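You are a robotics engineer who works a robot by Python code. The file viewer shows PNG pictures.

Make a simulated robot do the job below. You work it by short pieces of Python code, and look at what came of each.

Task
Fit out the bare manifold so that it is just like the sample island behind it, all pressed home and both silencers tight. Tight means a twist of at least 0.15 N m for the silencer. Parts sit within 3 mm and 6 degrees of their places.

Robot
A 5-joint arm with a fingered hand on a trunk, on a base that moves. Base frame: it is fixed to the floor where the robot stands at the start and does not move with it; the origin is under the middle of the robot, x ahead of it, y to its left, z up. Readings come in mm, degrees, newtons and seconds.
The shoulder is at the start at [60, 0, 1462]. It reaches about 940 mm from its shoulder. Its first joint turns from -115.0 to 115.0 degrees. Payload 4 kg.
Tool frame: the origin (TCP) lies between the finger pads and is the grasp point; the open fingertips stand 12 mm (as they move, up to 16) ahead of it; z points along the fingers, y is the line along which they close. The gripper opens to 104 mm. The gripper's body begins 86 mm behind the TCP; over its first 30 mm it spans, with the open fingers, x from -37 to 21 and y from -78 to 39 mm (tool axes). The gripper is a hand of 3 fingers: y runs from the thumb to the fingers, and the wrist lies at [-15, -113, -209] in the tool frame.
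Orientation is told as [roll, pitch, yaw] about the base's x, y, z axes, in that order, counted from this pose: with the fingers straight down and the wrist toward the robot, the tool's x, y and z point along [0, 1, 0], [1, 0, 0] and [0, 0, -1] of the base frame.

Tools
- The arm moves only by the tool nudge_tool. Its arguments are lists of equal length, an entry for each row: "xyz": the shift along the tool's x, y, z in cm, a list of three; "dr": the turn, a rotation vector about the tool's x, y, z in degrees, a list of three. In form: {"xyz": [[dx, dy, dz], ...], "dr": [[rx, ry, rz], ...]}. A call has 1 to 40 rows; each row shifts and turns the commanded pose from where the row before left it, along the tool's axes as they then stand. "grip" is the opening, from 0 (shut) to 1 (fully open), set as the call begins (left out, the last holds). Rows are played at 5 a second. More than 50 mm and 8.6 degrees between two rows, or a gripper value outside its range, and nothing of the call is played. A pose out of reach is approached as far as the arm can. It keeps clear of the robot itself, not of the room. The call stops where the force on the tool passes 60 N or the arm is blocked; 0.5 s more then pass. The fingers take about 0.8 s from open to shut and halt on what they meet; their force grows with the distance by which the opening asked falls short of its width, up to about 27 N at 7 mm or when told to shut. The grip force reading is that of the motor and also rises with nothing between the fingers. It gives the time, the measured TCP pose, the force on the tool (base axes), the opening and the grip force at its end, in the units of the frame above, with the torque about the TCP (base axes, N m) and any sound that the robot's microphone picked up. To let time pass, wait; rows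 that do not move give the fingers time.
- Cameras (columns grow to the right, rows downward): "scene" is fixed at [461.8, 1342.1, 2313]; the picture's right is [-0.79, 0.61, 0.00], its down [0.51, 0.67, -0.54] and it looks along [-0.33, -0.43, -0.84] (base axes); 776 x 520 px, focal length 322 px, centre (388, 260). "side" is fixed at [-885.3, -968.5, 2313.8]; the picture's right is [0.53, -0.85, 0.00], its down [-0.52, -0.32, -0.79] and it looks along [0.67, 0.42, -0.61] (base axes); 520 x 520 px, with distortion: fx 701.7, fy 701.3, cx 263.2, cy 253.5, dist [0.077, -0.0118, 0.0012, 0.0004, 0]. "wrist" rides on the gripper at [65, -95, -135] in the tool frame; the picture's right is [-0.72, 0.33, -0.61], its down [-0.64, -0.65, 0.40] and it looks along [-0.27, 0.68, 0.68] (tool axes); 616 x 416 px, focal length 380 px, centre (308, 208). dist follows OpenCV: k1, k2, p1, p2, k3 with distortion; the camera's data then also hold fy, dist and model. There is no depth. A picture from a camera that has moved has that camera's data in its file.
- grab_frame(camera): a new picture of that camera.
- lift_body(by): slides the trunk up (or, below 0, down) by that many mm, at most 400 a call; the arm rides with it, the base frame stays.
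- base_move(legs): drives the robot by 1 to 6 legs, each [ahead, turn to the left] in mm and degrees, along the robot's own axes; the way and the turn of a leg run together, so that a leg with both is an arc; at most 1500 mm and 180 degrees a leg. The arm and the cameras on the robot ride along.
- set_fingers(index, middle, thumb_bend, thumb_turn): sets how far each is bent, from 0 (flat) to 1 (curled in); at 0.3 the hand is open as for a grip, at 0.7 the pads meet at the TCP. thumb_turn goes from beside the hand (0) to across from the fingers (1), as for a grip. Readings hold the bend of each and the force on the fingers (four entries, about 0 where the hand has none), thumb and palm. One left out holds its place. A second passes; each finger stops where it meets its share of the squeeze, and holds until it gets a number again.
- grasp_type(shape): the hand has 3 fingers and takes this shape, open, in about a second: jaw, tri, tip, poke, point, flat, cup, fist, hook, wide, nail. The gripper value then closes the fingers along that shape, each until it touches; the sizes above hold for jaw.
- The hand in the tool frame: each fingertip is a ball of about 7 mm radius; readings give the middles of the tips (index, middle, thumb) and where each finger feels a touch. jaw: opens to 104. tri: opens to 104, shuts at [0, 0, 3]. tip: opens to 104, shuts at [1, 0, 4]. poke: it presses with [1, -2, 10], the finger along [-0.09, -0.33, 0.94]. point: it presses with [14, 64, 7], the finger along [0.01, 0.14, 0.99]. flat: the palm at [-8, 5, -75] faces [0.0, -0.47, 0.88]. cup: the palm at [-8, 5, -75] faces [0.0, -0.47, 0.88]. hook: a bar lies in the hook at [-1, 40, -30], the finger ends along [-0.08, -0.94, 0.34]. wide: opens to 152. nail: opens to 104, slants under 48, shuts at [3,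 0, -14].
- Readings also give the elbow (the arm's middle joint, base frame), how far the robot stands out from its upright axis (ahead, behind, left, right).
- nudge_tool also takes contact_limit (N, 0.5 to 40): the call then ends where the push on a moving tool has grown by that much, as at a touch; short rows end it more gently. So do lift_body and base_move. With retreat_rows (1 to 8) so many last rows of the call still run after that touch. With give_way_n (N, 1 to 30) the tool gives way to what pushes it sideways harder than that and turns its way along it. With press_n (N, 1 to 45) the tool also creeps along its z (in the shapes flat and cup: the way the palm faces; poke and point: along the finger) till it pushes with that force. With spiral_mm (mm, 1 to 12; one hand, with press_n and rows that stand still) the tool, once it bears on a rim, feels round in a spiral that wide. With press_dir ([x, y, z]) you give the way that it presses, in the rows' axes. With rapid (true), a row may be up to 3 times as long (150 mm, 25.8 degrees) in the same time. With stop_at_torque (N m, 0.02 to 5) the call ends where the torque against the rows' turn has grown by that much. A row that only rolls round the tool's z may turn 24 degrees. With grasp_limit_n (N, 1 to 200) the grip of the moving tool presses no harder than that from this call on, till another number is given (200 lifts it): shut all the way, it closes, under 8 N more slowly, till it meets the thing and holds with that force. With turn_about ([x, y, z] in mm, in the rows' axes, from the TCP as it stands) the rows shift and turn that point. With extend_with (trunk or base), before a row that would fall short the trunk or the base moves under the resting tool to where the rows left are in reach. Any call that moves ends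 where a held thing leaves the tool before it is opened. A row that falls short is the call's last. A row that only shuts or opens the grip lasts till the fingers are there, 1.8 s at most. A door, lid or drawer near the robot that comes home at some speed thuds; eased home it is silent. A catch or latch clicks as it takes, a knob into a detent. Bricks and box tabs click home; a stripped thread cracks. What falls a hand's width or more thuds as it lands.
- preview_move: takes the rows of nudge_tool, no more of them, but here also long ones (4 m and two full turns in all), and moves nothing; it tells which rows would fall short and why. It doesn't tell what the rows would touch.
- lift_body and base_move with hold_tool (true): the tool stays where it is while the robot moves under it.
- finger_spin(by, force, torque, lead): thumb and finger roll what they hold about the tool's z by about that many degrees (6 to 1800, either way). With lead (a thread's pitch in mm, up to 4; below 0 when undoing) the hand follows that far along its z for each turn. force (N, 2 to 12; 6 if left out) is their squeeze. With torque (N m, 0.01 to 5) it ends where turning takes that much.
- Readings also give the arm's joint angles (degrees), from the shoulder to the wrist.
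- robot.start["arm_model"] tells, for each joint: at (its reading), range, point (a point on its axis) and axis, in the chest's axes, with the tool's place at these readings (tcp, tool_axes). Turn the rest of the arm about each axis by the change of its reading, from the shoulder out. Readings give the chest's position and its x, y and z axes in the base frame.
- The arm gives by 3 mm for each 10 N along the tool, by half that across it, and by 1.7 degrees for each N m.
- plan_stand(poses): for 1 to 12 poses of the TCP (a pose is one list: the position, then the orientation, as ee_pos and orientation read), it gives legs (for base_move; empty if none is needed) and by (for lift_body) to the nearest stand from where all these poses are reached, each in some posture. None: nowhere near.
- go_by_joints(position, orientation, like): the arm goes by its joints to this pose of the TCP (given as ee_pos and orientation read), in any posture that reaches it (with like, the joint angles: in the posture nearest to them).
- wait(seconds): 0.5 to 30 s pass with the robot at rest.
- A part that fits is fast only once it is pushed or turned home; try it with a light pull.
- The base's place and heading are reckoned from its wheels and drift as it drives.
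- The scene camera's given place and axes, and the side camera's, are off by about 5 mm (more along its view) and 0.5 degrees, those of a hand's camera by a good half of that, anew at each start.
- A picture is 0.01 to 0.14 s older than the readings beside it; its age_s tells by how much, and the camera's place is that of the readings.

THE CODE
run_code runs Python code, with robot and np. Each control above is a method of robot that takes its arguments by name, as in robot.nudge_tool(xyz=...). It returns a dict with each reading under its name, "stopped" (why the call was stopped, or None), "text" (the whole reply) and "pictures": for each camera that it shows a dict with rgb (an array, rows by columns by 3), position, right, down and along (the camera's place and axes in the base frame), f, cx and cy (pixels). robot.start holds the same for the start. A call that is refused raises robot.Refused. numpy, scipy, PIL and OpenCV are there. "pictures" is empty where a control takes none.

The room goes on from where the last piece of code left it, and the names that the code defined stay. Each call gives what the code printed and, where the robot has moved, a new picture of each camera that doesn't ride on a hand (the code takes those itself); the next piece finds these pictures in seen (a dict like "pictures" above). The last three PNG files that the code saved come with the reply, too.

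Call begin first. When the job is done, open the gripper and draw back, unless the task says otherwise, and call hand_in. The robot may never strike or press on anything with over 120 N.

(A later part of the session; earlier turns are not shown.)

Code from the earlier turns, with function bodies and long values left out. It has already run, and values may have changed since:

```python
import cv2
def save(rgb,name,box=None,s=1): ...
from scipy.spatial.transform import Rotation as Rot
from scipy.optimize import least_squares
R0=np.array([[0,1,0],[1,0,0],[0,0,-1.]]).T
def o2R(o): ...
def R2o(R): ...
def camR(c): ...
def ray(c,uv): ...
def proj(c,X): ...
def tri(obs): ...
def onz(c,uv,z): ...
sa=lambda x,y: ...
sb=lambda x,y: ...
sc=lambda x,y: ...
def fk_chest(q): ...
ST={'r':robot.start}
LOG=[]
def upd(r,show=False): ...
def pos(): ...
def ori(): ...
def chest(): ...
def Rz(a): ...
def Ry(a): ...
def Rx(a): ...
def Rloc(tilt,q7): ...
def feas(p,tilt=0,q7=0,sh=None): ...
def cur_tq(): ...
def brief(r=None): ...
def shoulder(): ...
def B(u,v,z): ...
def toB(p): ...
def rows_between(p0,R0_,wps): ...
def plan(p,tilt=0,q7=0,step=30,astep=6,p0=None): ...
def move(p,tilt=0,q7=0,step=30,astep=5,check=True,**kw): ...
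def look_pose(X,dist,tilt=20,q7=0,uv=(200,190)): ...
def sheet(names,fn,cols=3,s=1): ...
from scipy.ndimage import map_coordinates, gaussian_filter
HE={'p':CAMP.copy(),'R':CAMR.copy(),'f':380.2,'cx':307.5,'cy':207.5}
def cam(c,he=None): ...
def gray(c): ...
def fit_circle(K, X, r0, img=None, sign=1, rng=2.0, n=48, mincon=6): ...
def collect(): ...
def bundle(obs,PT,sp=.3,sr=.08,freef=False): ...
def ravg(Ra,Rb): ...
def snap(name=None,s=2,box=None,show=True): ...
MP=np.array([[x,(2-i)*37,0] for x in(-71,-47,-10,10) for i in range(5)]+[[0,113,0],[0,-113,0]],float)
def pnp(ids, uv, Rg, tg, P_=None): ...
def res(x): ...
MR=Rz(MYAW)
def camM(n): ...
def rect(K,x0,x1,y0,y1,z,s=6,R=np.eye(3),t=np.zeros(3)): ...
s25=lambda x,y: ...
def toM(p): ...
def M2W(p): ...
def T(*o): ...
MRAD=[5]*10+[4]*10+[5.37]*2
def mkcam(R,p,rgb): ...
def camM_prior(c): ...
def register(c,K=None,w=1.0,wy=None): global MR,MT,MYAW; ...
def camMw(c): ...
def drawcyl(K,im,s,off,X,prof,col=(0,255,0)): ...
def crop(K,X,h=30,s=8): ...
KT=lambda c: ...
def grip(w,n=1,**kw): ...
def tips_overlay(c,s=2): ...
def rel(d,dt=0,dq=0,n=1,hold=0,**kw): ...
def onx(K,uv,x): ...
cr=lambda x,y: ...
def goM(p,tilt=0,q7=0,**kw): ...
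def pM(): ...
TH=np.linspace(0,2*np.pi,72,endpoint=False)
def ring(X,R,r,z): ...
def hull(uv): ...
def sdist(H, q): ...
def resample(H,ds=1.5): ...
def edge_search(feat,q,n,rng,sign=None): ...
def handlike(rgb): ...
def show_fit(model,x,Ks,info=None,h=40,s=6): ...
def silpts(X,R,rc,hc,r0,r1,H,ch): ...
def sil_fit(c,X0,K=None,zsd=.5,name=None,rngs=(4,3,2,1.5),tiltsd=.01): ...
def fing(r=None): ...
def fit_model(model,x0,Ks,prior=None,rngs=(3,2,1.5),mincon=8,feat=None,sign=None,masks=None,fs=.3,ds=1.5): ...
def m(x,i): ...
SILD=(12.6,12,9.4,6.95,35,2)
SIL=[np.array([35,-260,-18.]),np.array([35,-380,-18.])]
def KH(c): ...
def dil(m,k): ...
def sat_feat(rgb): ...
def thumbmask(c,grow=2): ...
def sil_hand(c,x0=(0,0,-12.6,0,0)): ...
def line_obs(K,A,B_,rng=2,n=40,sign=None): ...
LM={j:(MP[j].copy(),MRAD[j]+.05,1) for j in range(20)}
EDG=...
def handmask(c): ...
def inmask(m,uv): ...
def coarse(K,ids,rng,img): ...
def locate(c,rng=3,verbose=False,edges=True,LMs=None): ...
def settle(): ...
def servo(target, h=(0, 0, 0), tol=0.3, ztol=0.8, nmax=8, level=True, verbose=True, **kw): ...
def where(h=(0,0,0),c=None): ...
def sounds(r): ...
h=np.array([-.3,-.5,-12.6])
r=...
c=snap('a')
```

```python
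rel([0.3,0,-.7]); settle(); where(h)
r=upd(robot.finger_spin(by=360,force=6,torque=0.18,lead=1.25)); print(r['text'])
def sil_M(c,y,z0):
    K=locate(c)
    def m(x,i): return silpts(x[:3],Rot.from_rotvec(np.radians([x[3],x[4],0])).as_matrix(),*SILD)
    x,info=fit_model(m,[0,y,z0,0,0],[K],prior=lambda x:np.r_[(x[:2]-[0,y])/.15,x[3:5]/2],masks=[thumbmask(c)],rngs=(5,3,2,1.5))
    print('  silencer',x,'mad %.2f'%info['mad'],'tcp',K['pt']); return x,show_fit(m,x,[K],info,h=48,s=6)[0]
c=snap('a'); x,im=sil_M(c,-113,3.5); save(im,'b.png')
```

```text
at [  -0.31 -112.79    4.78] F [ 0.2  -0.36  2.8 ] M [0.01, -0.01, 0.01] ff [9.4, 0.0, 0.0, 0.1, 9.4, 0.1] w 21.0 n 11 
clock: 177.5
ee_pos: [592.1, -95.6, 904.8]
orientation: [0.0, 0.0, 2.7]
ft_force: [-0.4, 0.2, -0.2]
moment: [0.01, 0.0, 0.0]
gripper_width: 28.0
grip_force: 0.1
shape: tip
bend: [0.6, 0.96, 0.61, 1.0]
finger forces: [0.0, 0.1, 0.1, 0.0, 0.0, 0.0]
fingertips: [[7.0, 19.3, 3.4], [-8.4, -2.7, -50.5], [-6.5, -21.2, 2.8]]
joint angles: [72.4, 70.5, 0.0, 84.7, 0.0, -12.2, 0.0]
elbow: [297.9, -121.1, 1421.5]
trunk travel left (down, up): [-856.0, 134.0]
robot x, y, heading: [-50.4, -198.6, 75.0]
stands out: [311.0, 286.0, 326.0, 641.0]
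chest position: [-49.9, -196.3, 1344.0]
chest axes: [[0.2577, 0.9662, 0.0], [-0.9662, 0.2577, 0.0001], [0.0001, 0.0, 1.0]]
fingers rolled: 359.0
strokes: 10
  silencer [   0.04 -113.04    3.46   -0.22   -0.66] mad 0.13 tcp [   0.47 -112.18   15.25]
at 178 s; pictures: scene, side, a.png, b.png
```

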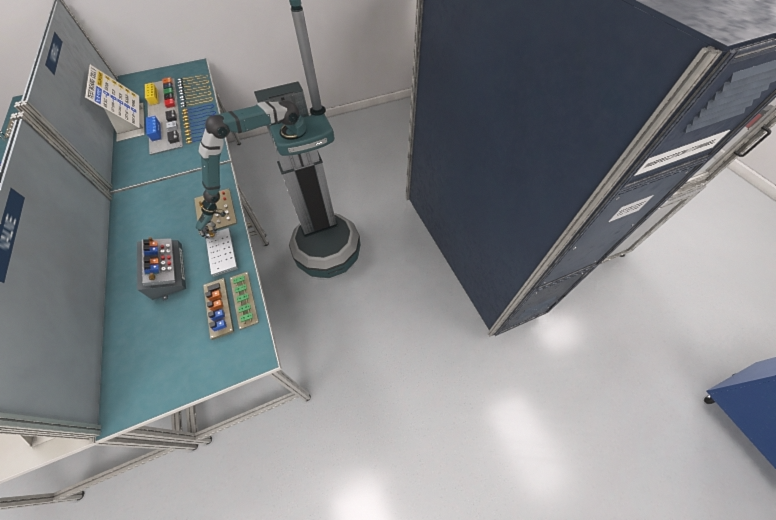

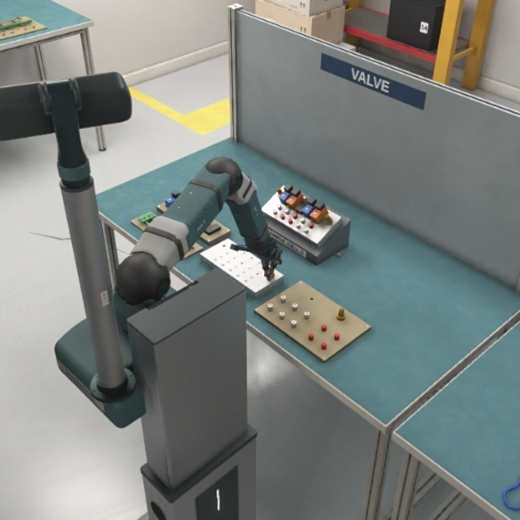

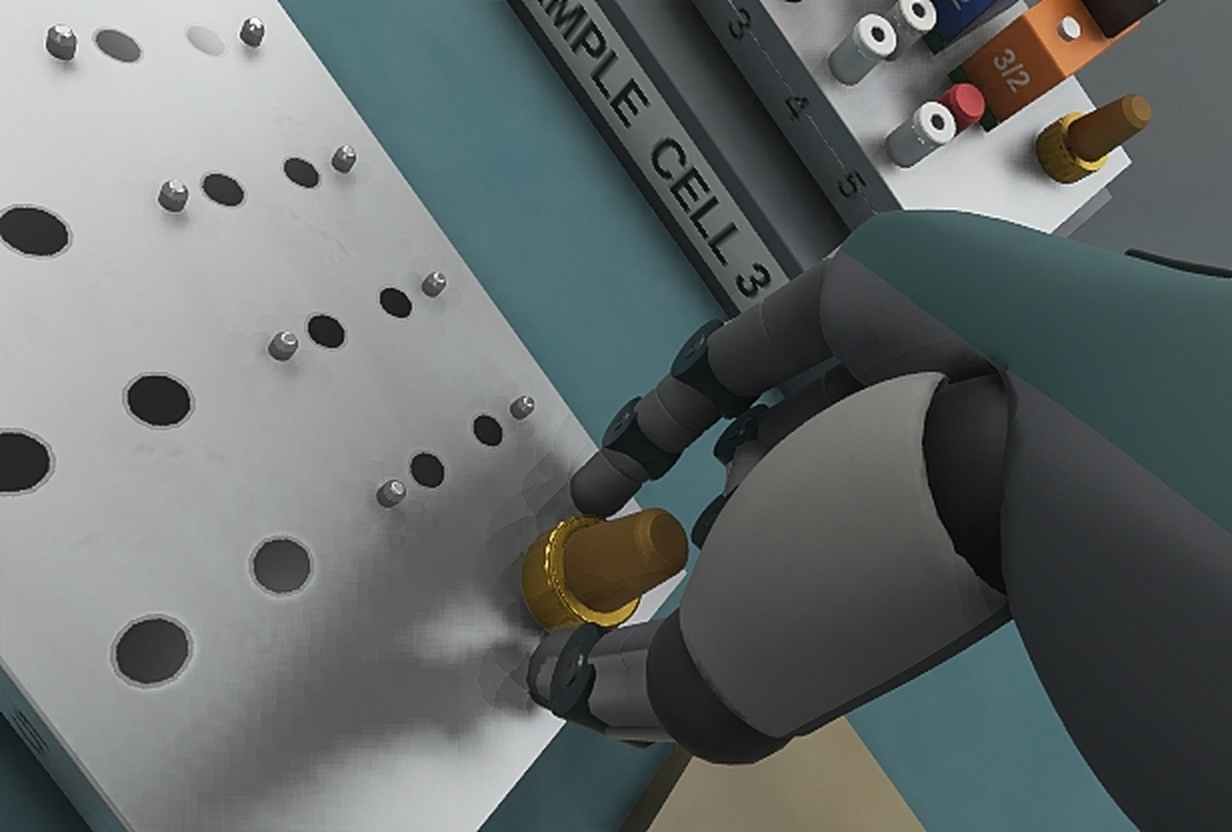

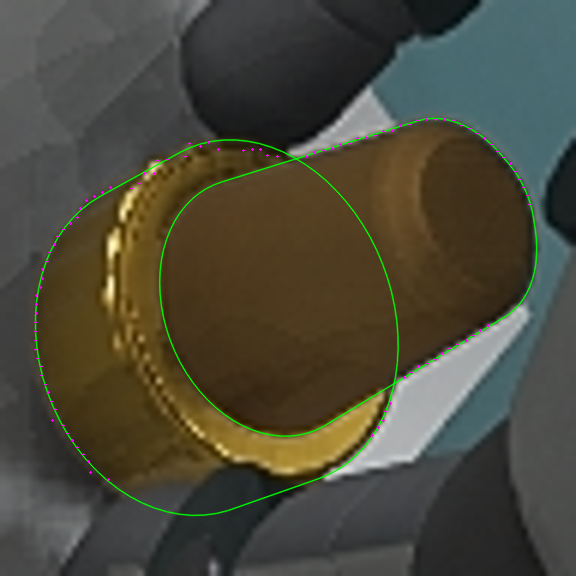

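```python
r=upd(robot.finger_spin(by=600,force=6,torque=0.18,lead=0.7)); print(r['text'].split('chest axes')[1])
c=snap(); x,im=sil_M(c,-113,1); save(im,'b.png'); fing()
```

```text
: [[0.2578, 0.9662, 0.0], [-0.9662, 0.2578, 0.0001], [0.0001, 0.0, 1.0]]
fingers rolled: 599.0
strokes: 15
  silencer [  -0.05 -113.06    0.11   -0.18   -0.1 ] mad 0.10 tcp [   0.35 -112.48   13.73]
  zM 13.2 F [0.3, -0.1, 1.2] ff [0.0, 0.0, 0.1, 0.0, 0.1, 0.0] tips [[7.0, 19.3, 3.4], [-9.3, -3.0, -50.2], [-7.0, -22.1, 4.0]] touch None w 26.9 gf 0.1
at 210 s; pictures: scene, side, b.png
```

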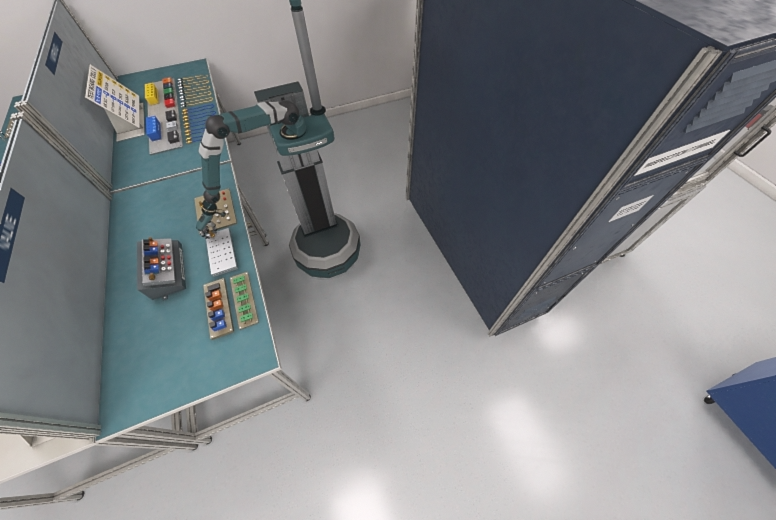

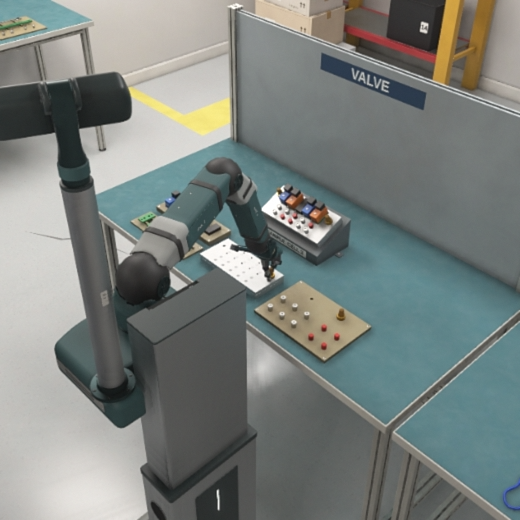

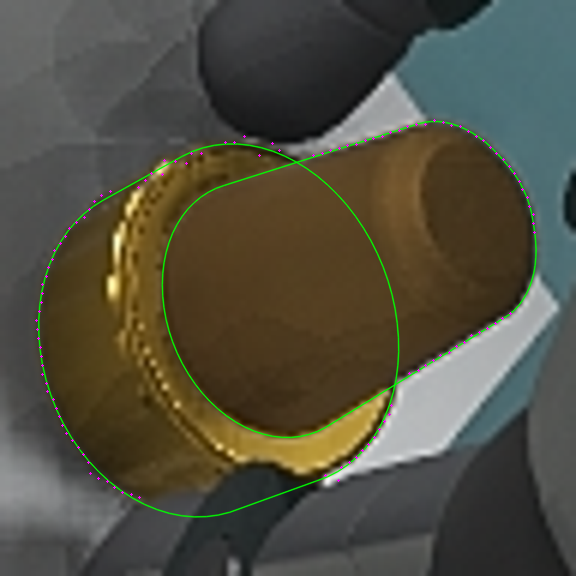

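```python
rel([-.3,-.3,-.6],hold=1); fing()
r=upd(robot.finger_spin(by=200,force=12,torque=0.21,lead=0.1)); print(r['text'])
c=snap(); x,im=sil_M(c,-113,0); save(im,'b.png'); fing()
```

```text
zM 13.2 F [0.8, 0.2, 0.4] ff [0.0, 0.0, 0.1, 0.1, 0.0, 0.1] tips [[-0.2, 21.5, 4.1], [-8.2, -3.2, -47.2], [-1.6, -21.5, 3.3]] touch None w 28.3 gf 0.0
clock: 226.7
ee_pos: [592.9, -95.3, 902.6]
orientation: [-0.1, -0.2, 2.7]
ft_force: [-0.1, 0.1, 3.9]
mean force: [0.0, -0.14, 4.12]
moment: [0.02, -0.08, 0.01]
gripper_width: 18.8
grip_force: 9.9
shape: tip
bend: [0.63, 1.0, 0.61, 1.0]
finger forces: [14.5, 0.1, 0.0, 0.1, 10.2, 0.0]
fingertips: [[0.0, 15.8, 3.1], [-8.0, -1.5, -57.9], [-0.3, -19.2, 3.6]]
touch: [[1.1, 12.8, 6.8], -, [-0.5, -14.3, 3.1]]
joint angles: [72.4, 71.0, 0.0, 84.5, 0.0, -12.7, 0.0]
elbow: [295.3, -122.4, 1416.9]
trunk travel left (down, up): [-856.0, 134.0]
robot x, y, heading: [-50.4, -198.6, 75.0]
stands out: [310.0, 286.0, 326.0, 640.0]
chest position: [-51.5, -197.2, 1343.4]
chest axes: [[0.2579, 0.9662, 0.0002], [-0.9662, 0.2579, -0.0003], [-0.0004, -0.0001, 1.0]]
fingers rolled: 119.0
strokes: 4
stopped: the wrist has no room to roll
  silencer [  -0.03 -112.97   -0.36   -0.1     0.2 ] mad 0.14 tcp [   0.44 -112.64   12.76]
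  zM 13.1 F [-0.1, 0.1, 3.9] ff [14.5, 0.1, 0.0, 0.1, 10.2, 0.0] tips [[0.0, 15.8, 3.1], [-8.0, -1.5, -57.9], [-0.3, -19.2, 3.6]] touch [[1.1, 12.8, 6.8], None, [-0.5, -14.3, 3.1]] w 18.8 gf 9.9
at 227 s; pictures: scene, side, b.png
```

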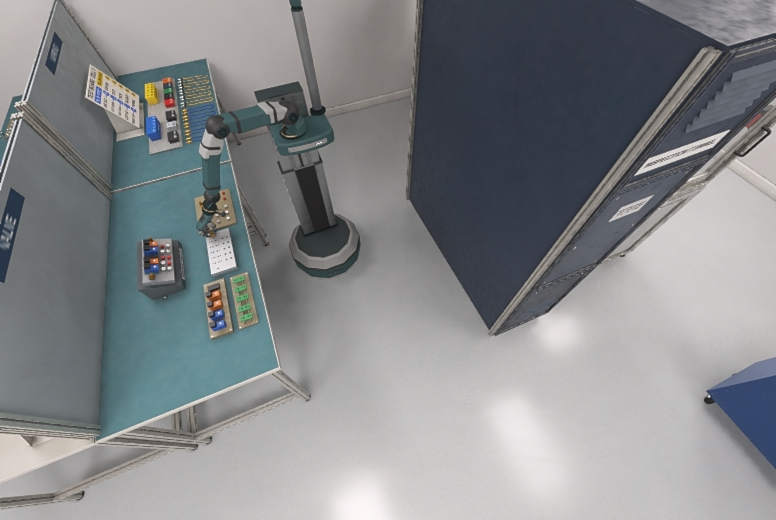

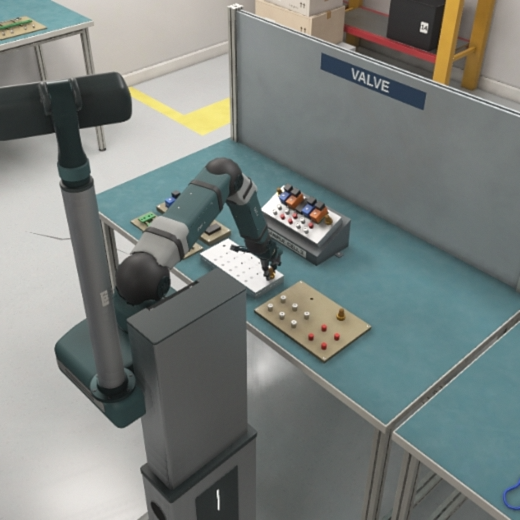

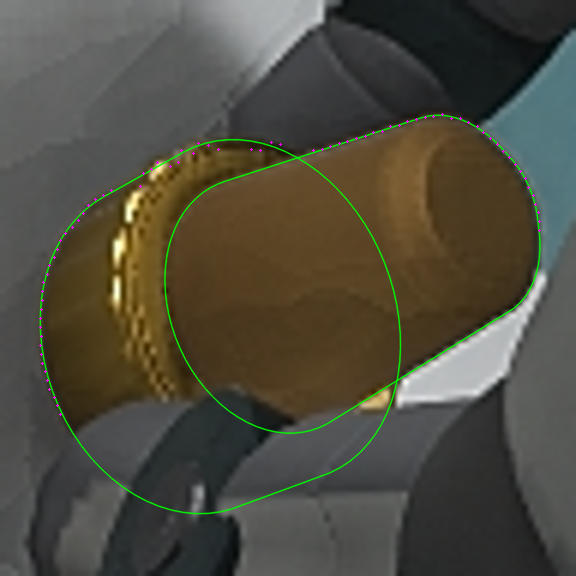

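```python
from scipy.optimize import brentq
def ytilt(q7): return brentq(lambda t:Rloc(t,q7)[2,1],-40,40)
def twist(q0,q1,n=1,hold=0,piv=(0,0,3.5),**kw):
    p0=pos(); Ra=feas(p0,ytilt(q0),q0); pv=p0+Ra@np.array(piv); wps=[]
    for i in range(1,n+1):
        q=q0+(q1-q0)*i/n; R=feas(p0,ytilt(q),q); p=pv-R@np.array(piv); wps.append((p,feas(p,ytilt(q),q)))
    xyz,dr=rows_between(p0,Ra,wps)
    r=upd(robot.nudge_tool(xyz=xyz+[[0,0,0]]*hold,dr=dr+[[0,0,0]]*hold,**kw))
    if r['stopped']: print('STOPPED',r['stopped'])
    if 'out of reach' in r['text']: print(r['text'])
    return r
def meanM(n=4):
    rs=[settle() for i in range(n)]
    for r in rs:
        if sounds(r): print(sounds(r))
    return np.mean([r['moment'] for r in rs],0),np.mean([r.get('mean force',r['ft_force']) for r in rs],0)
grip(38,2); rel([0,0,1.2],hold=1); fing()
twist(0,-10,n=3,hold=1); brief()
c,K=servo([0,-113,10.3],(0,0,-3.5),tol=.4,ztol=.5,level=False)
print('zero',meanM())
grip(0,3,grasp_limit_n=200); fing(); print(meanM())
qq=-10
for i in range(8):
    r=twist(qq,qq+2.5); qq+=2.5; M_,F_=meanM(3); print(qq,'M',M_,'F',F_,ST['r']['fingertips'],ST['r']['finger forces'],sounds(r))
    if M_[2]>.19 or np.linalg.norm(F_)>15: break
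c=snap('a')
```

```text
zM 13.8 F [-0.1, -0.9, -0.4] ff [0.0, 0.0, 0.0, 0.1, 0.1, 0.1] tips [[-0.7, 26.2, 3.6], [-8.8, -3.8, -48.4], [-0.3, -26.7, 3.0]] touch None w 37.3 gf 0.0
t 230.3 p [591.5, -95.0, 902.9] o [-6.2, -0.2, 11.3] F [0.1, -0.1, -0.2] M [0.01, 0.0, -0.03] w 37.3 gf 0.0 stop None q [71.8, 70.8, 0.0, 84.6, 0.0, -12.9, -10.1] base [-50.4, -198.6, 75.0]
  servo 0 err [-1.08 -0.08  0.47] ori [-6.12 -0.11 26.7 ] n 10 3 sd [0.03 0.01 0.06]
  servo 1 err [-0.05 -0.65 -0.28] ori [-6.12 -0.09 26.79] n 11 3 sd [0.02 0.02 0.05]
  servo 2 err [ 0.18 -0.02 -0.1 ] ori [-6.12 -0.06 26.75] n 11 3 sd [0.02 0.02 0.05]
zero (array([-0.01,  0.01,  0.01]), array([ 0.09, -0.07,  0.08]))
  zM 12.9 F [0.4, -0.6, 0.0] ff [25.8, 0.0, 0.0, 0.0, 25.7, 0.0] tips [[0.7, 15.5, 4.3], [-9.0, -3.6, -55.8], [-0.2, -16.9, 3.4]] touch [[1.1, 12.5, 4.2], None, [-0.1, -12.8, 3.3]] w 16.6 gf 26.6
(array([-0.01, -0.03, -0.04]), array([-0.04, -0.31,  0.12]))
-7.5 M [-0.   -0.03  0.03] F [-0.22 -1.32  0.06] [[0.7, 15.5, 4.3], [-9.0, -2.0, -58.9], [-0.5, -17.6, 3.7]] [25.5, 0.1, 0.1, 0.1, 26.1, 0.1] 
-5.0 M [-0.02 -0.01  0.08] F [-0.03 -3.11 -0.17] [[0.7, 15.5, 4.3], [-9.0, -2.0, -58.9], [-1.4, -17.1, 2.6]] [25.2, 0.1, 0.0, 0.0, 25.9, 0.0] 
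-2.5 M [-0.   -0.08  0.15] F [ 0.16 -3.49  0.16] [[0.7, 15.5, 4.3], [-9.0, -2.0, -58.9], [-1.4, -17.1, 2.6]] [26.1, 0.1, 0.0, 0.1, 27.4, 0.0] 
0.0 M [-0.02 -0.07  0.26] F [ 1.31 -4.62  0.16] [[0.4, 15.2, 4.0], [-9.0, -2.0, -58.9], [-1.0, -16.9, 2.9]] [28.2, 0.0, 0.1, 0.0, 27.8, 0.0]
at 245 s; pictures: scene, side, a.png
```

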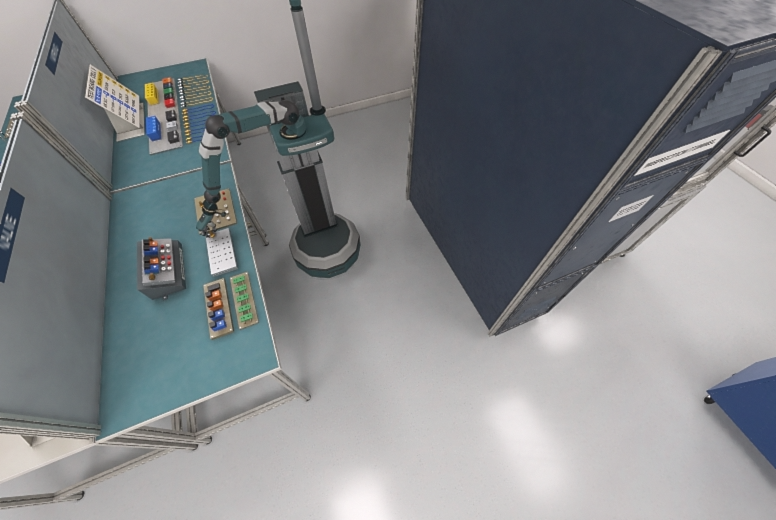

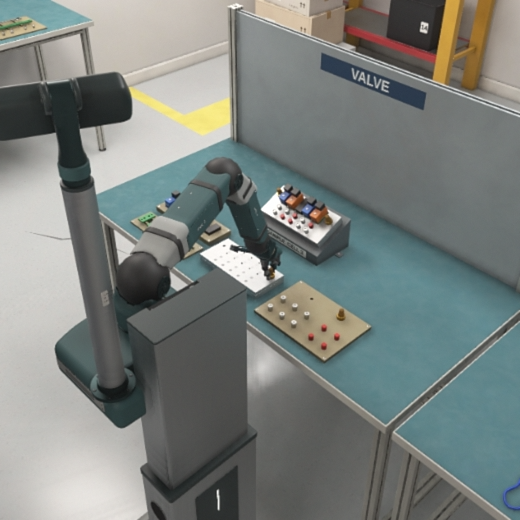

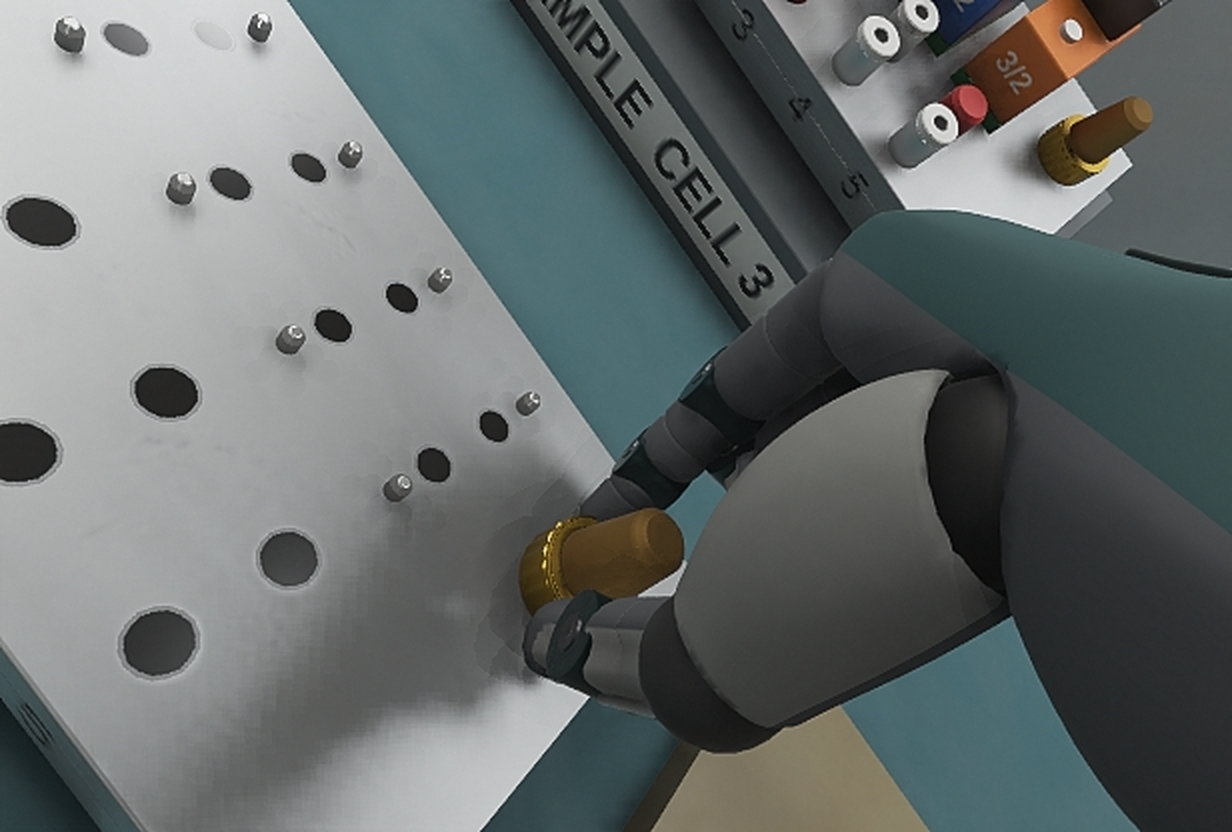

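```python
print(meanM(5))
keys=set().union(*[set(l.keys()) for l in LOG]); print(keys)
known=tuple(k+':' for k in keys)
print({ln for l in LOG for ln in l['text'].split('\n') if not ln.startswith(known)})
grip(44,3); fing(); c=snap(); x,im=sil_M(c,-113,0)
rel([0,0,60],n=3,contact_limit=5)
del LM[21]
goM([20,-200,70]); goM([35,-380,70]); goM([35,-380,25],contact_limit=3); settle(); c=snap('a')
x,info,im1=sil_fit(c,SIL[1],zsd=.2); print(x,info['mad'],toM(c['p'])); save(im1,'b.png')
```

```text
(array([-0.03, -0.06,  0.29]), array([ 1.11, -5.05, -0.2 ]))
{'stopped in row 12', 'stopped in row 10', 'ft_force', 'moment', 'finger forces', "joints allow a turn about the tool's z of", 'stopped in row 2', 'mean force', 'joint angles', 'chest axes', 'grip_force', 'trunk travel left (down, up)', 'fingers rolled', 'stopped', 'elbow', 'bend', 'robot x, y, heading', 'orientation', 'out of reach, approached as far as the arm can', 'ee_pos', 'text', 'shape', 'stands out', 'gripper_width', 'touch', 'strokes', 'fingertips', 'chest position', 'clock'}
set()
  zM 13.6 F [-0.5, 0.1, 0.2] ff [0.1, 0.1, 0.0, 0.1, 0.0, 0.0] tips [[-0.6, 28.7, 4.3], [-8.8, -2.6, -47.2], [0.1, -30.2, 3.3]] touch None w 45.2 gf 0.1
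  silencer [  -0.12 -113.01   -0.12   -0.19   -0.27] mad 0.19 tcp [  -0.21 -112.24   13.49]
[  35.31 -379.52  -17.99    0.     -0.  ] 0.12256888873339165 [  33.79 -379.67   26.67]
at 258 s; pictures: scene, side, a.png, b.png
```

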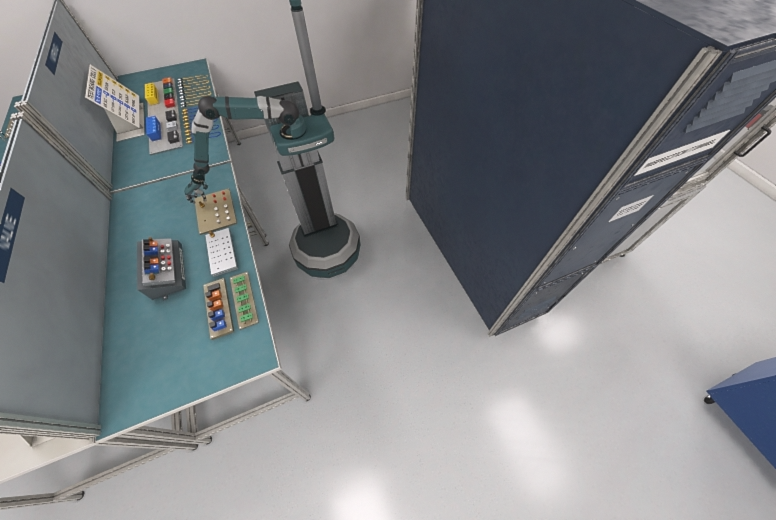

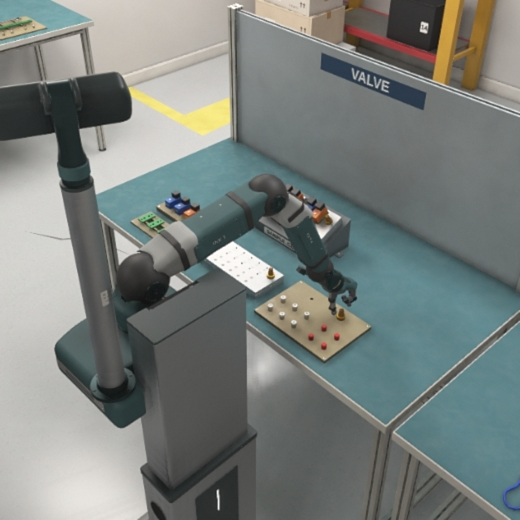

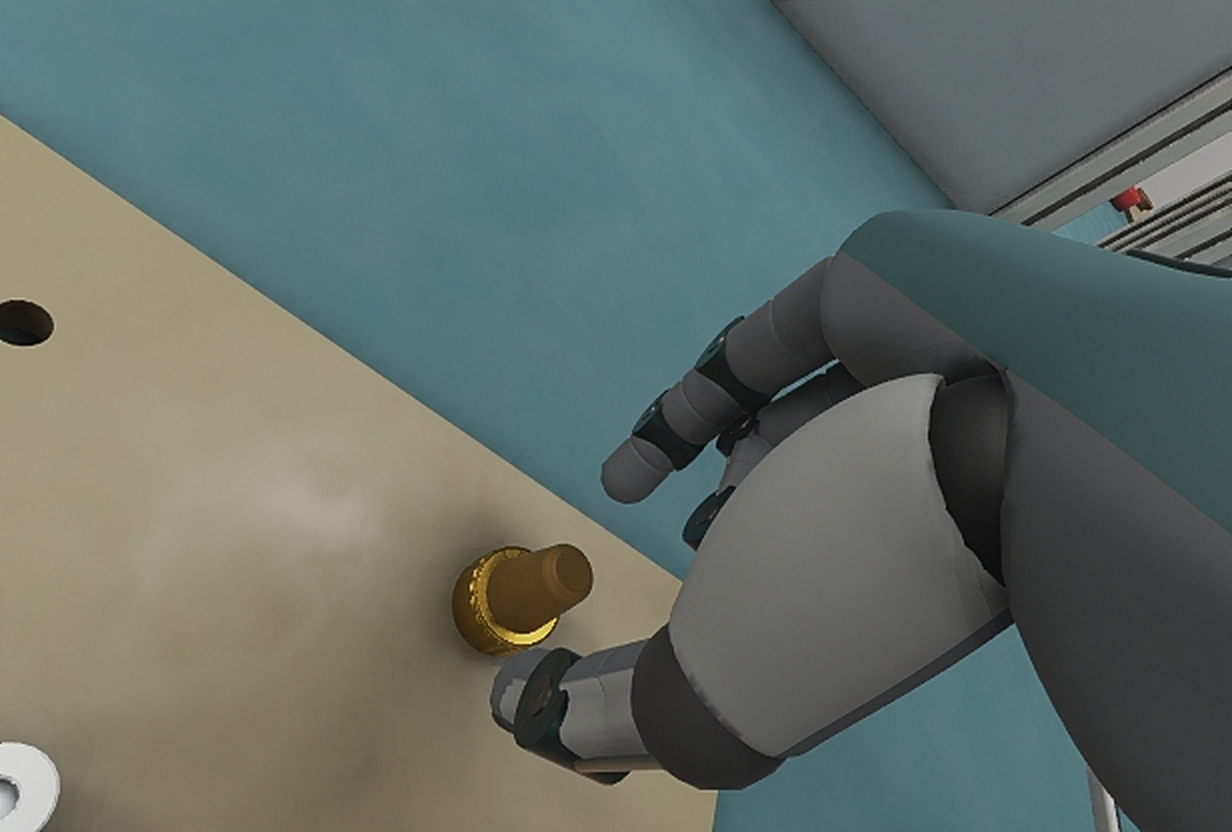

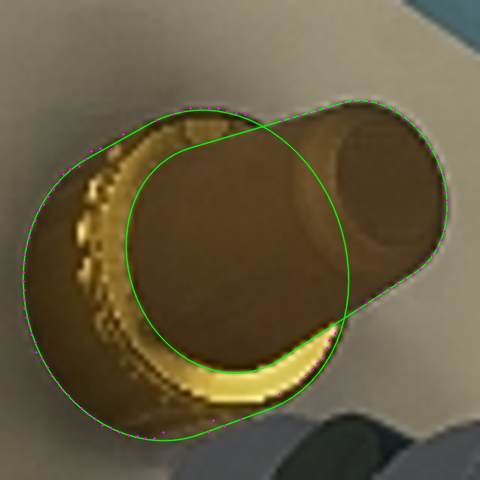

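```python
KNOWN=set(keys)|{'pictures'}
def sounds(r): return {k:v for k,v in r.items() if k not in KNOWN and not k.startswith('stopped in')} or ''
def upd(r,show=False):
    if 'ee_pos' in r: ST['r']=r; LOG.append({k:v for k,v in r.items() if k not in('pictures',)})
    if sounds(r): print('  >>',sounds(r))
    if show: print(r['text'])
    return r
d=x[:3]-toM(c['p']); d[2]=-1-toM(c['p'])[2]; rel(d,n=4,contact_limit=2,hold=1)
for i in range(4):
    c=snap(); x,info,im1=sil_fit(c,SIL[1],zsd=.2); d=x[:3]+[0,0,13.2]-toM(c['p']); print(d,info['mad'])
    if np.linalg.norm(d)<.6: break
    rel(d,hold=1,contact_limit=2)
fing(); grip(0,2,grasp_limit_n=10); fing()
rel([0,0,20],n=8,contact_limit=8); rel([0,0,70],hold=1); fing()
c=snap(); x,info,im=sil_hand(c); print(x,info['mad']); h=x[:3]
goM([-20,-50,90]); goM([0,113,50]); settle(); c=snap('a'); K=locate(c,verbose=True); brief(); save(im,'b.png')
```

```text
[ 0.71 -0.13 -4.69] 0.23972960820608333
STOPPED stopped in row 2: the force on the tool changed by as much as was asked; the commanded pose now lies on the row's line, as far along as the tool got
[0.33 0.16 0.31] 0.216840043521632
  zM -5.4 F [0.3, -1.2, 0.5] ff [0.7, 0.0, 0.2, 0.0, 0.0, 0.1] tips [[-0.6, 28.7, 4.3], [-8.8, -2.6, -47.2], [0.1, -30.2, 3.3]] touch [[2.8, 33.1, 11.8], None, None] w 45.2 gf 0.1
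  zM -5.0 F [2.5, -0.8, 1.9] ff [11.8, 0.0, 0.0, 0.0, 7.8, 0.0] tips [[0.8, 15.0, 4.5], [-7.8, -3.3, -53.6], [0.3, -19.6, 3.0]] touch [[0.7, 11.6, 5.7], None, [-0.4, -14.0, 3.4]] w 19.1 gf 9.8
  zM 85.0 F [-0.6, 0.1, -1.1] ff [9.1, 0.0, 0.0, 0.0, 9.1, 0.1] tips [[0.8, 15.0, 4.5], [-7.4, -1.4, -58.8], [0.3, -19.6, 3.0]] touch [[0.2, 11.0, 4.6], None, [0.6, -14.7, 2.9]] w 18.7 gf 9.9
[ -1.34   0.5  -12.88  -0.18  -0.16] 0.17377918707173057
loc n 2 3 rms 0.031 tcpM [ -1.59 114.    49.7 ] sd [0.08 0.08 0.11] ori [ 0.15 -0.01 35.13] vs read [0.29 0.81 0.14]
t 271.3 p [649.6, 124.6, 939.5] o [0.2, 0.0, 19.7] F [-0.4, -0.2, -0.2] M [0.04, -0.01, -0.02] w 18.6 gf 10.4 stop None q [55.2, 79.2, 0.0, 55.1, 0.0, 8.8, 0.3] base [-50.4, -198.6, 75.0]
at 271 s; pictures: scene, side, a.png, b.png
```

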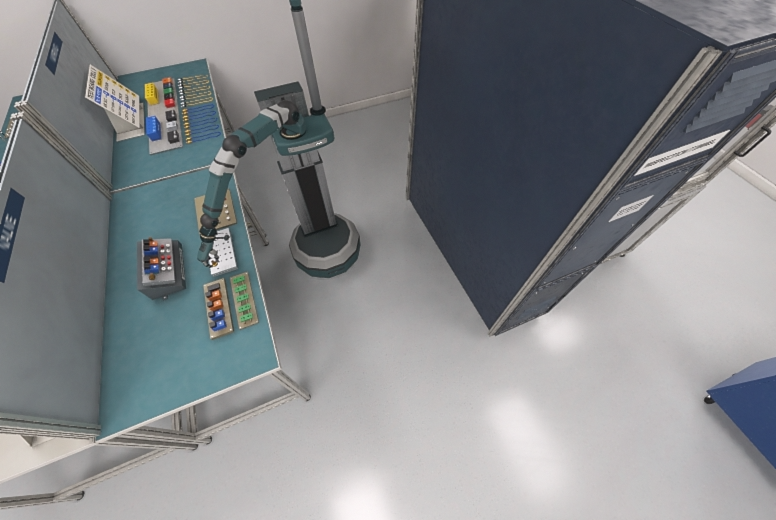

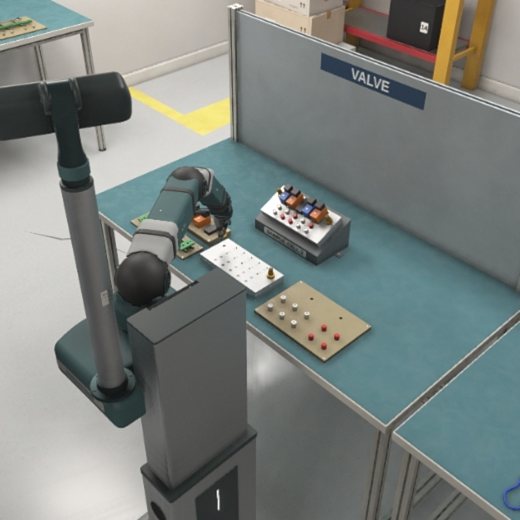

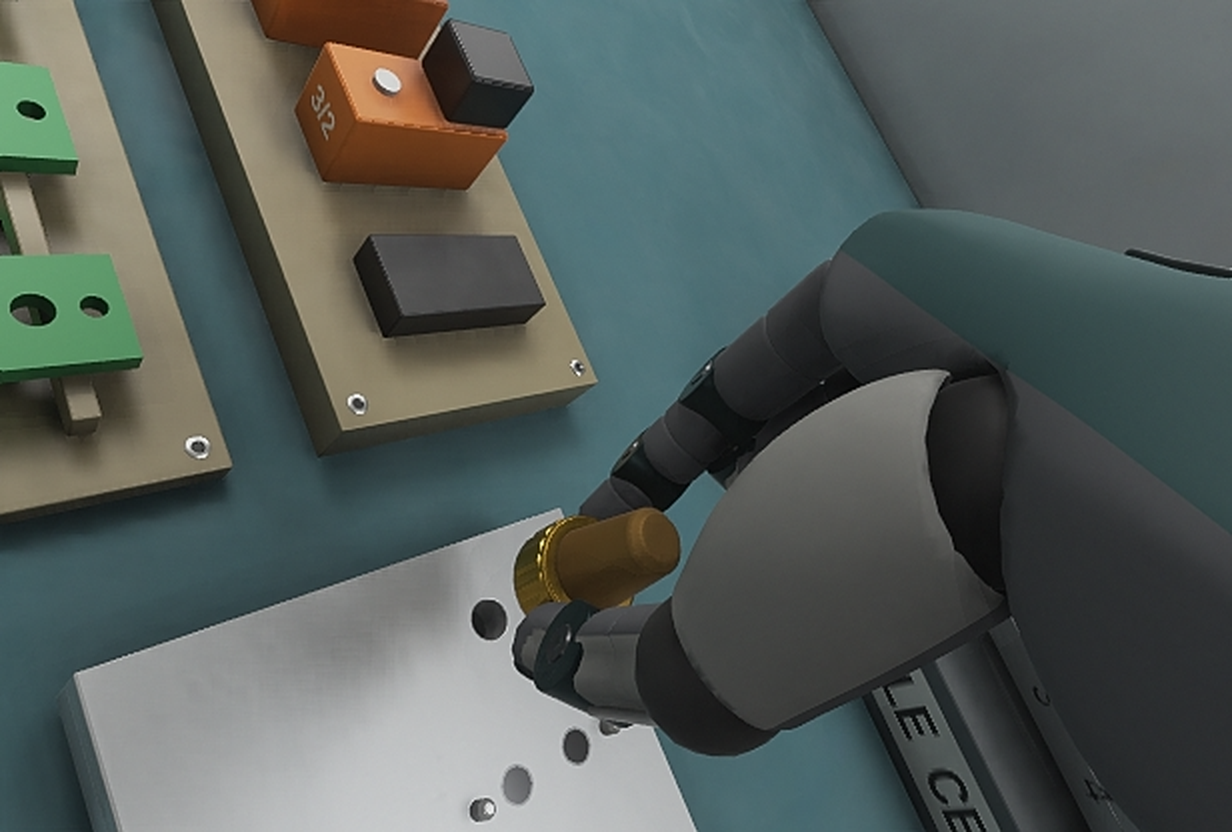

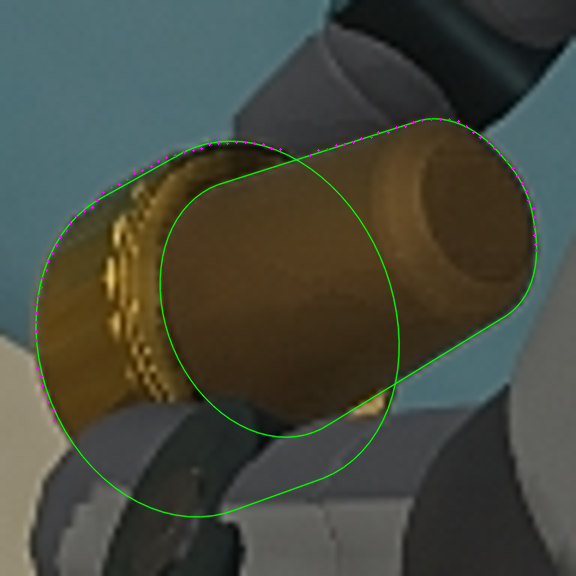

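```python
def locate(c,rng=3,verbose=False,edges=True):
    K=camM_prior(c); img=gray(K); hm=handmask(c)
    ids0=[j for j in LM if not inmask(hm,proj(K,LM[j][0]))[0] and (LM[j][0]-K['position'])@K['along']>30]
    if rng and (len(ids0)>=2 or (ids0 and rng>3)): K['position']=K['position']-coarse(K,ids0,rng,img)
    Rp=camR(K); tp=K['position']-Rp@HE['R'].T@HE['p']
    def mk(x):
        R=Rot.from_rotvec(np.radians(x[3:])).as_matrix()@Rp
        return mkcam(R,tp+x[:3]+R@HE['R'].T@HE['p'],c['rgb'])
    x=np.zeros(6)
    for it in range(3):
        ii=[];uv=[]
        for j in ids0:
            X,r0,sg=LM[j]; f=fit_circle(K,X,r0,img,sign=sg,rng=2.0 if it==0 else 1.3)
            if f and f[2]<.16 and abs(f[1]-r0)<.3: ii.append(j); uv.append(proj(K,f[0])[0])
        eo=[]
        if edges:
            for A,B_ in EDG:
                P_=A+np.linspace(0,1,int(np.linalg.norm(B_-A)/3))[:,None]*(B_-A); P_=P_[(P_-K['position'])@K['along']>40]
                if len(P_)<5: continue
                q=proj(K,P_); t=q[-1]-q[0]; t/=np.linalg.norm(t); e,con,ok=edge_search(img,q,np.tile([t[1],-t[0]],(len(q),1)),(5,2.5,1.5)[it])
                ok&=(con>20)&~inmask(hm,q)
                if ok.sum()>=5: eo.append((P_[0],P_[-1],e[ok]))
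        if len(ii)<1 and len(eo)<2: print('locate: too few',ii,len(eo)); return None
        uv=np.array(uv).reshape(-1,2); P3=np.array([LM[j][0] for j in ii]).reshape(-1,3)
        k=(6,3,2)[it]; rob=lambda r:np.sign(r)*np.sqrt(np.log1p((r/k)**2))*k
        def res(x):
            Kx=mk(x); out=[rob(((proj(Kx,P3)-uv)/.07).ravel())] if ii else []
            for A,B_,e in eo:
                a,b=proj(Kx,[A,B_]); t=(b-a)/np.linalg.norm(b-a); out.append(rob(((e-a)@[t[1],-t[0]])/.3)*min(1,np.sqrt(3/len(e))))
            return np.concatenate(out+[x[:2]/3,[x[2]/.8],x[3:5]/.1,[x[5]/.3]])
        s=least_squares(res,x,x_scale=[1,1,1,.1,.1,.1]); x=s.x; K=mk(x)
    K['n']=len(ii); K['ids']=ii; K['ne']=len(eo); K['rms']=float((proj(K,P3)-uv).std()) if ii else 0; K['sd']=np.sqrt(np.diag(np.linalg.inv(s.jac.T@s.jac)))
    K['Rt']=camR(K)@HE['R'].T; K['pt']=K['position']-K['Rt']@HE['p']; K['Rh']=K['Rt']@R0.T
    if verbose: print('loc n',K['n'],K['ne'],'rms %.3f'%K['rms'],'tcpM',K['pt'],'sd',K['sd'][:3],'ori',R2o(K['Rt']),'vs read',toM(c['p'])-K['pt'])
    return K
x,info,im=sil_hand(snap()); print(x); h=(h+x[:3])/2
c,K=servo([0,113,28],h,ztol=1.5,tol=.5)
rel([0,0,-14],n=3,hold=1,contact_limit=3)
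c,K=servo([0,113,13],h,ztol=1.2,contact_limit=3)
for i in range(6):
    r=rel([0,0,-2],n=2,contact_limit=2.5); settle(); p=where(h)
    if r['stopped'] or ST['r']['ft_force'][2]>2: break
c=snap('a'); print(sil_hand(c)[0])
```

```text
[ -1.48   0.6  -12.87  -0.03   0.27]
  servo 0 err [ 3.08 -0.68 -8.81] ori [ 0.13 -0.02 35.14] n 2 3 sd [0.08 0.08 0.11]
  servo 1 err [-0.04  0.25  0.23] ori [ 0.04  0.06 35.09] n 2 3 sd [0.07 0.07 0.1 ]
  servo 0 err [-0.45  0.1  -1.59] ori [-0.    0.05 35.12] n 1 3 sd [0.06 0.06 0.14]
  servo 1 err [-0.34  0.6   0.51] ori [-0.05  0.13 35.1 ] n 1 3 sd [0.06 0.05 0.13]
  servo 2 err [0.44 0.39 0.76] ori [ 0.    0.05 35.11] n 1 3 sd [0.06 0.05 0.13]
  servo 3 err [-0.06 -0.56  0.18] ori [ 0.07  0.1  35.17] n 1 3 sd [0.06 0.05 0.13]
  servo 4 err [-0.13 -0.55  0.16] ori [ 0.07  0.1  35.17] n 1 3 sd [0.06 0.05 0.13]
  servo 5 err [ 0.04  0.31 -0.54] ori [ 0.04 -0.04 35.15] n 1 3 sd [0.06 0.05 0.13]
  servo 6 err [ 0.11  0.27 -0.47] ori [ 0.03  0.02 35.16] n 1 3 sd [0.06 0.05 0.14]
  at [  0.26 112.93  11.15] F [ 0.18  0.47 -1.1 ] M [-0.03, -0.02, 0.01] ff [9.0, 0.1, 0.0, 0.0, 9.1, 0.0] w 18.6 n 1 
  at [ -0.46 113.43   9.1 ] F [-0.29 -0.08 -0.6 ] M [-0.02, -0.02, -0.02] ff [9.1, 0.1, 0.0, 0.0, 9.0, 0.1] w 18.6 n 1 
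  at [ -0.48 112.99   6.78] F [0.59 0.48 0.2 ] M [0.01, 0.03, 0.01] ff [9.1, 0.0, 0.1, 0.1, 9.0, 0.0] w 18.6 n 1 
STOPPED stopped in row 2: the force on the tool changed by as much as was asked; the commanded pose now lies on the row's line, as far along as the tool got
  at [ -0.19 113.11   5.71] F [ 0.2  -0.36 -1.7 ] M [0.01, -0.02, 0.01] ff [9.3, 0.0, 0.0, 0.0, 8.8, 0.0] w 18.3 n 1 
[ -1.39   0.44 -13.06  -0.52  -0.57]
at 282 s; pictures: scene, side, a.png
```

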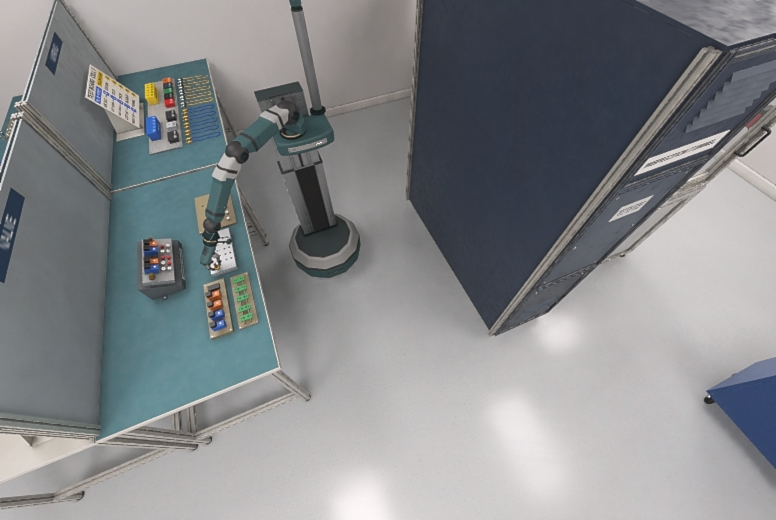

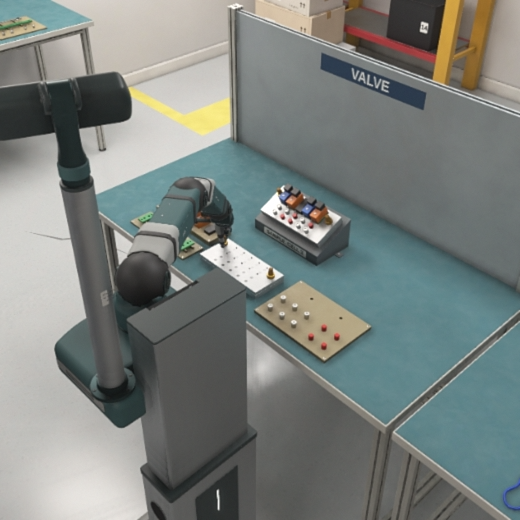

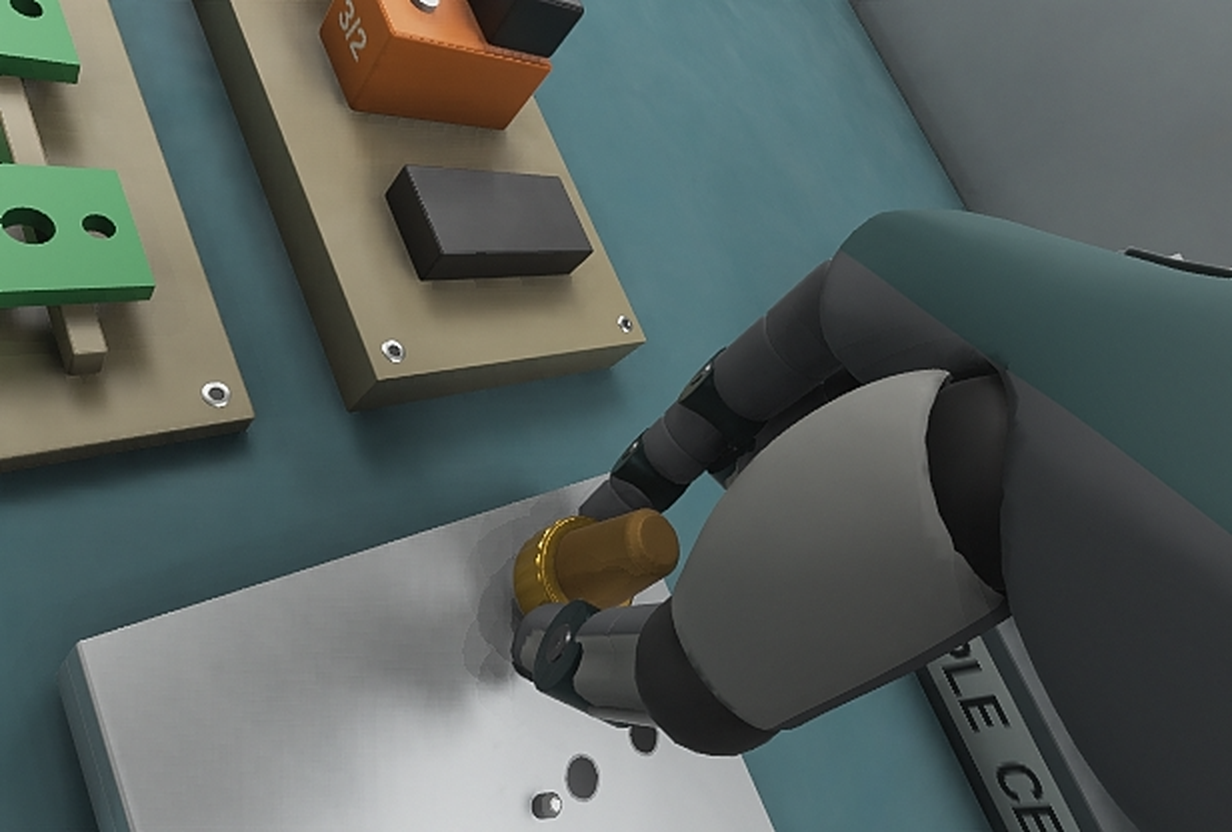

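```python
for i in range(4):
    rel([0,0,-.7]); settle(); p=where(h)
    if ST['r']['mean force'][2]>1.8: break
assert p[2]<5.6
r=upd(robot.finger_spin(by=360,force=6,torque=0.18,lead=1.5)); print(r['text'].split('chest axes')[1])
c=snap(); x,im=sil_M(c,113,3.4); save(im,'b.png'); fing()
```

```text
at [ -0.19 113.11   5.71] F [ 0.32  0.71 -0.9 ] M [0.0, -0.01, 0.01] ff [9.3, 0.0, 0.0, 0.0, 8.9, 0.1] w 18.3 n 1 
  at [ -0.11 113.15   5.62] F [-0.8  -0.12  0.1 ] M [-0.01, -0.03, 0.0] ff [9.0, 0.1, 0.0, 0.0, 9.3, 0.0] w 18.3 n 1 
  at [ -0.02 113.1    5.23] F [-1.35 -0.37  2.  ] M [0.03, -0.05, 0.03] ff [9.3, 0.0, 0.0, 0.0, 9.7, 0.0] w 19.1 n 1 
  at [ -0.02 113.09   5.05] F [0.09 0.44 2.1 ] M [0.02, 0.0, 0.02] ff [9.6, 0.0, 0.1, 0.0, 9.7, 0.1] w 19.3 n 1 
: [[0.2578, 0.9662, 0.0], [-0.9662, 0.2578, 0.0001], [0.0001, 0.0, 1.0]]
fingers rolled: 358.0
strokes: 10
  silencer [ -0.02 112.93   3.65   0.09  -0.54] mad 0.19 tcp [  1.28 113.08  15.35]
  zM 14.8 F [0.0, 0.1, 0.3] ff [0.1, 0.1, 0.0, 0.0, 0.0, 0.0] tips [[7.1, 17.8, 4.4], [-8.2, -3.2, -52.1], [-7.6, -21.8, 2.9]] touch None w 25.9 gf 0.1
at 306 s; pictures: scene, side, b.png
```

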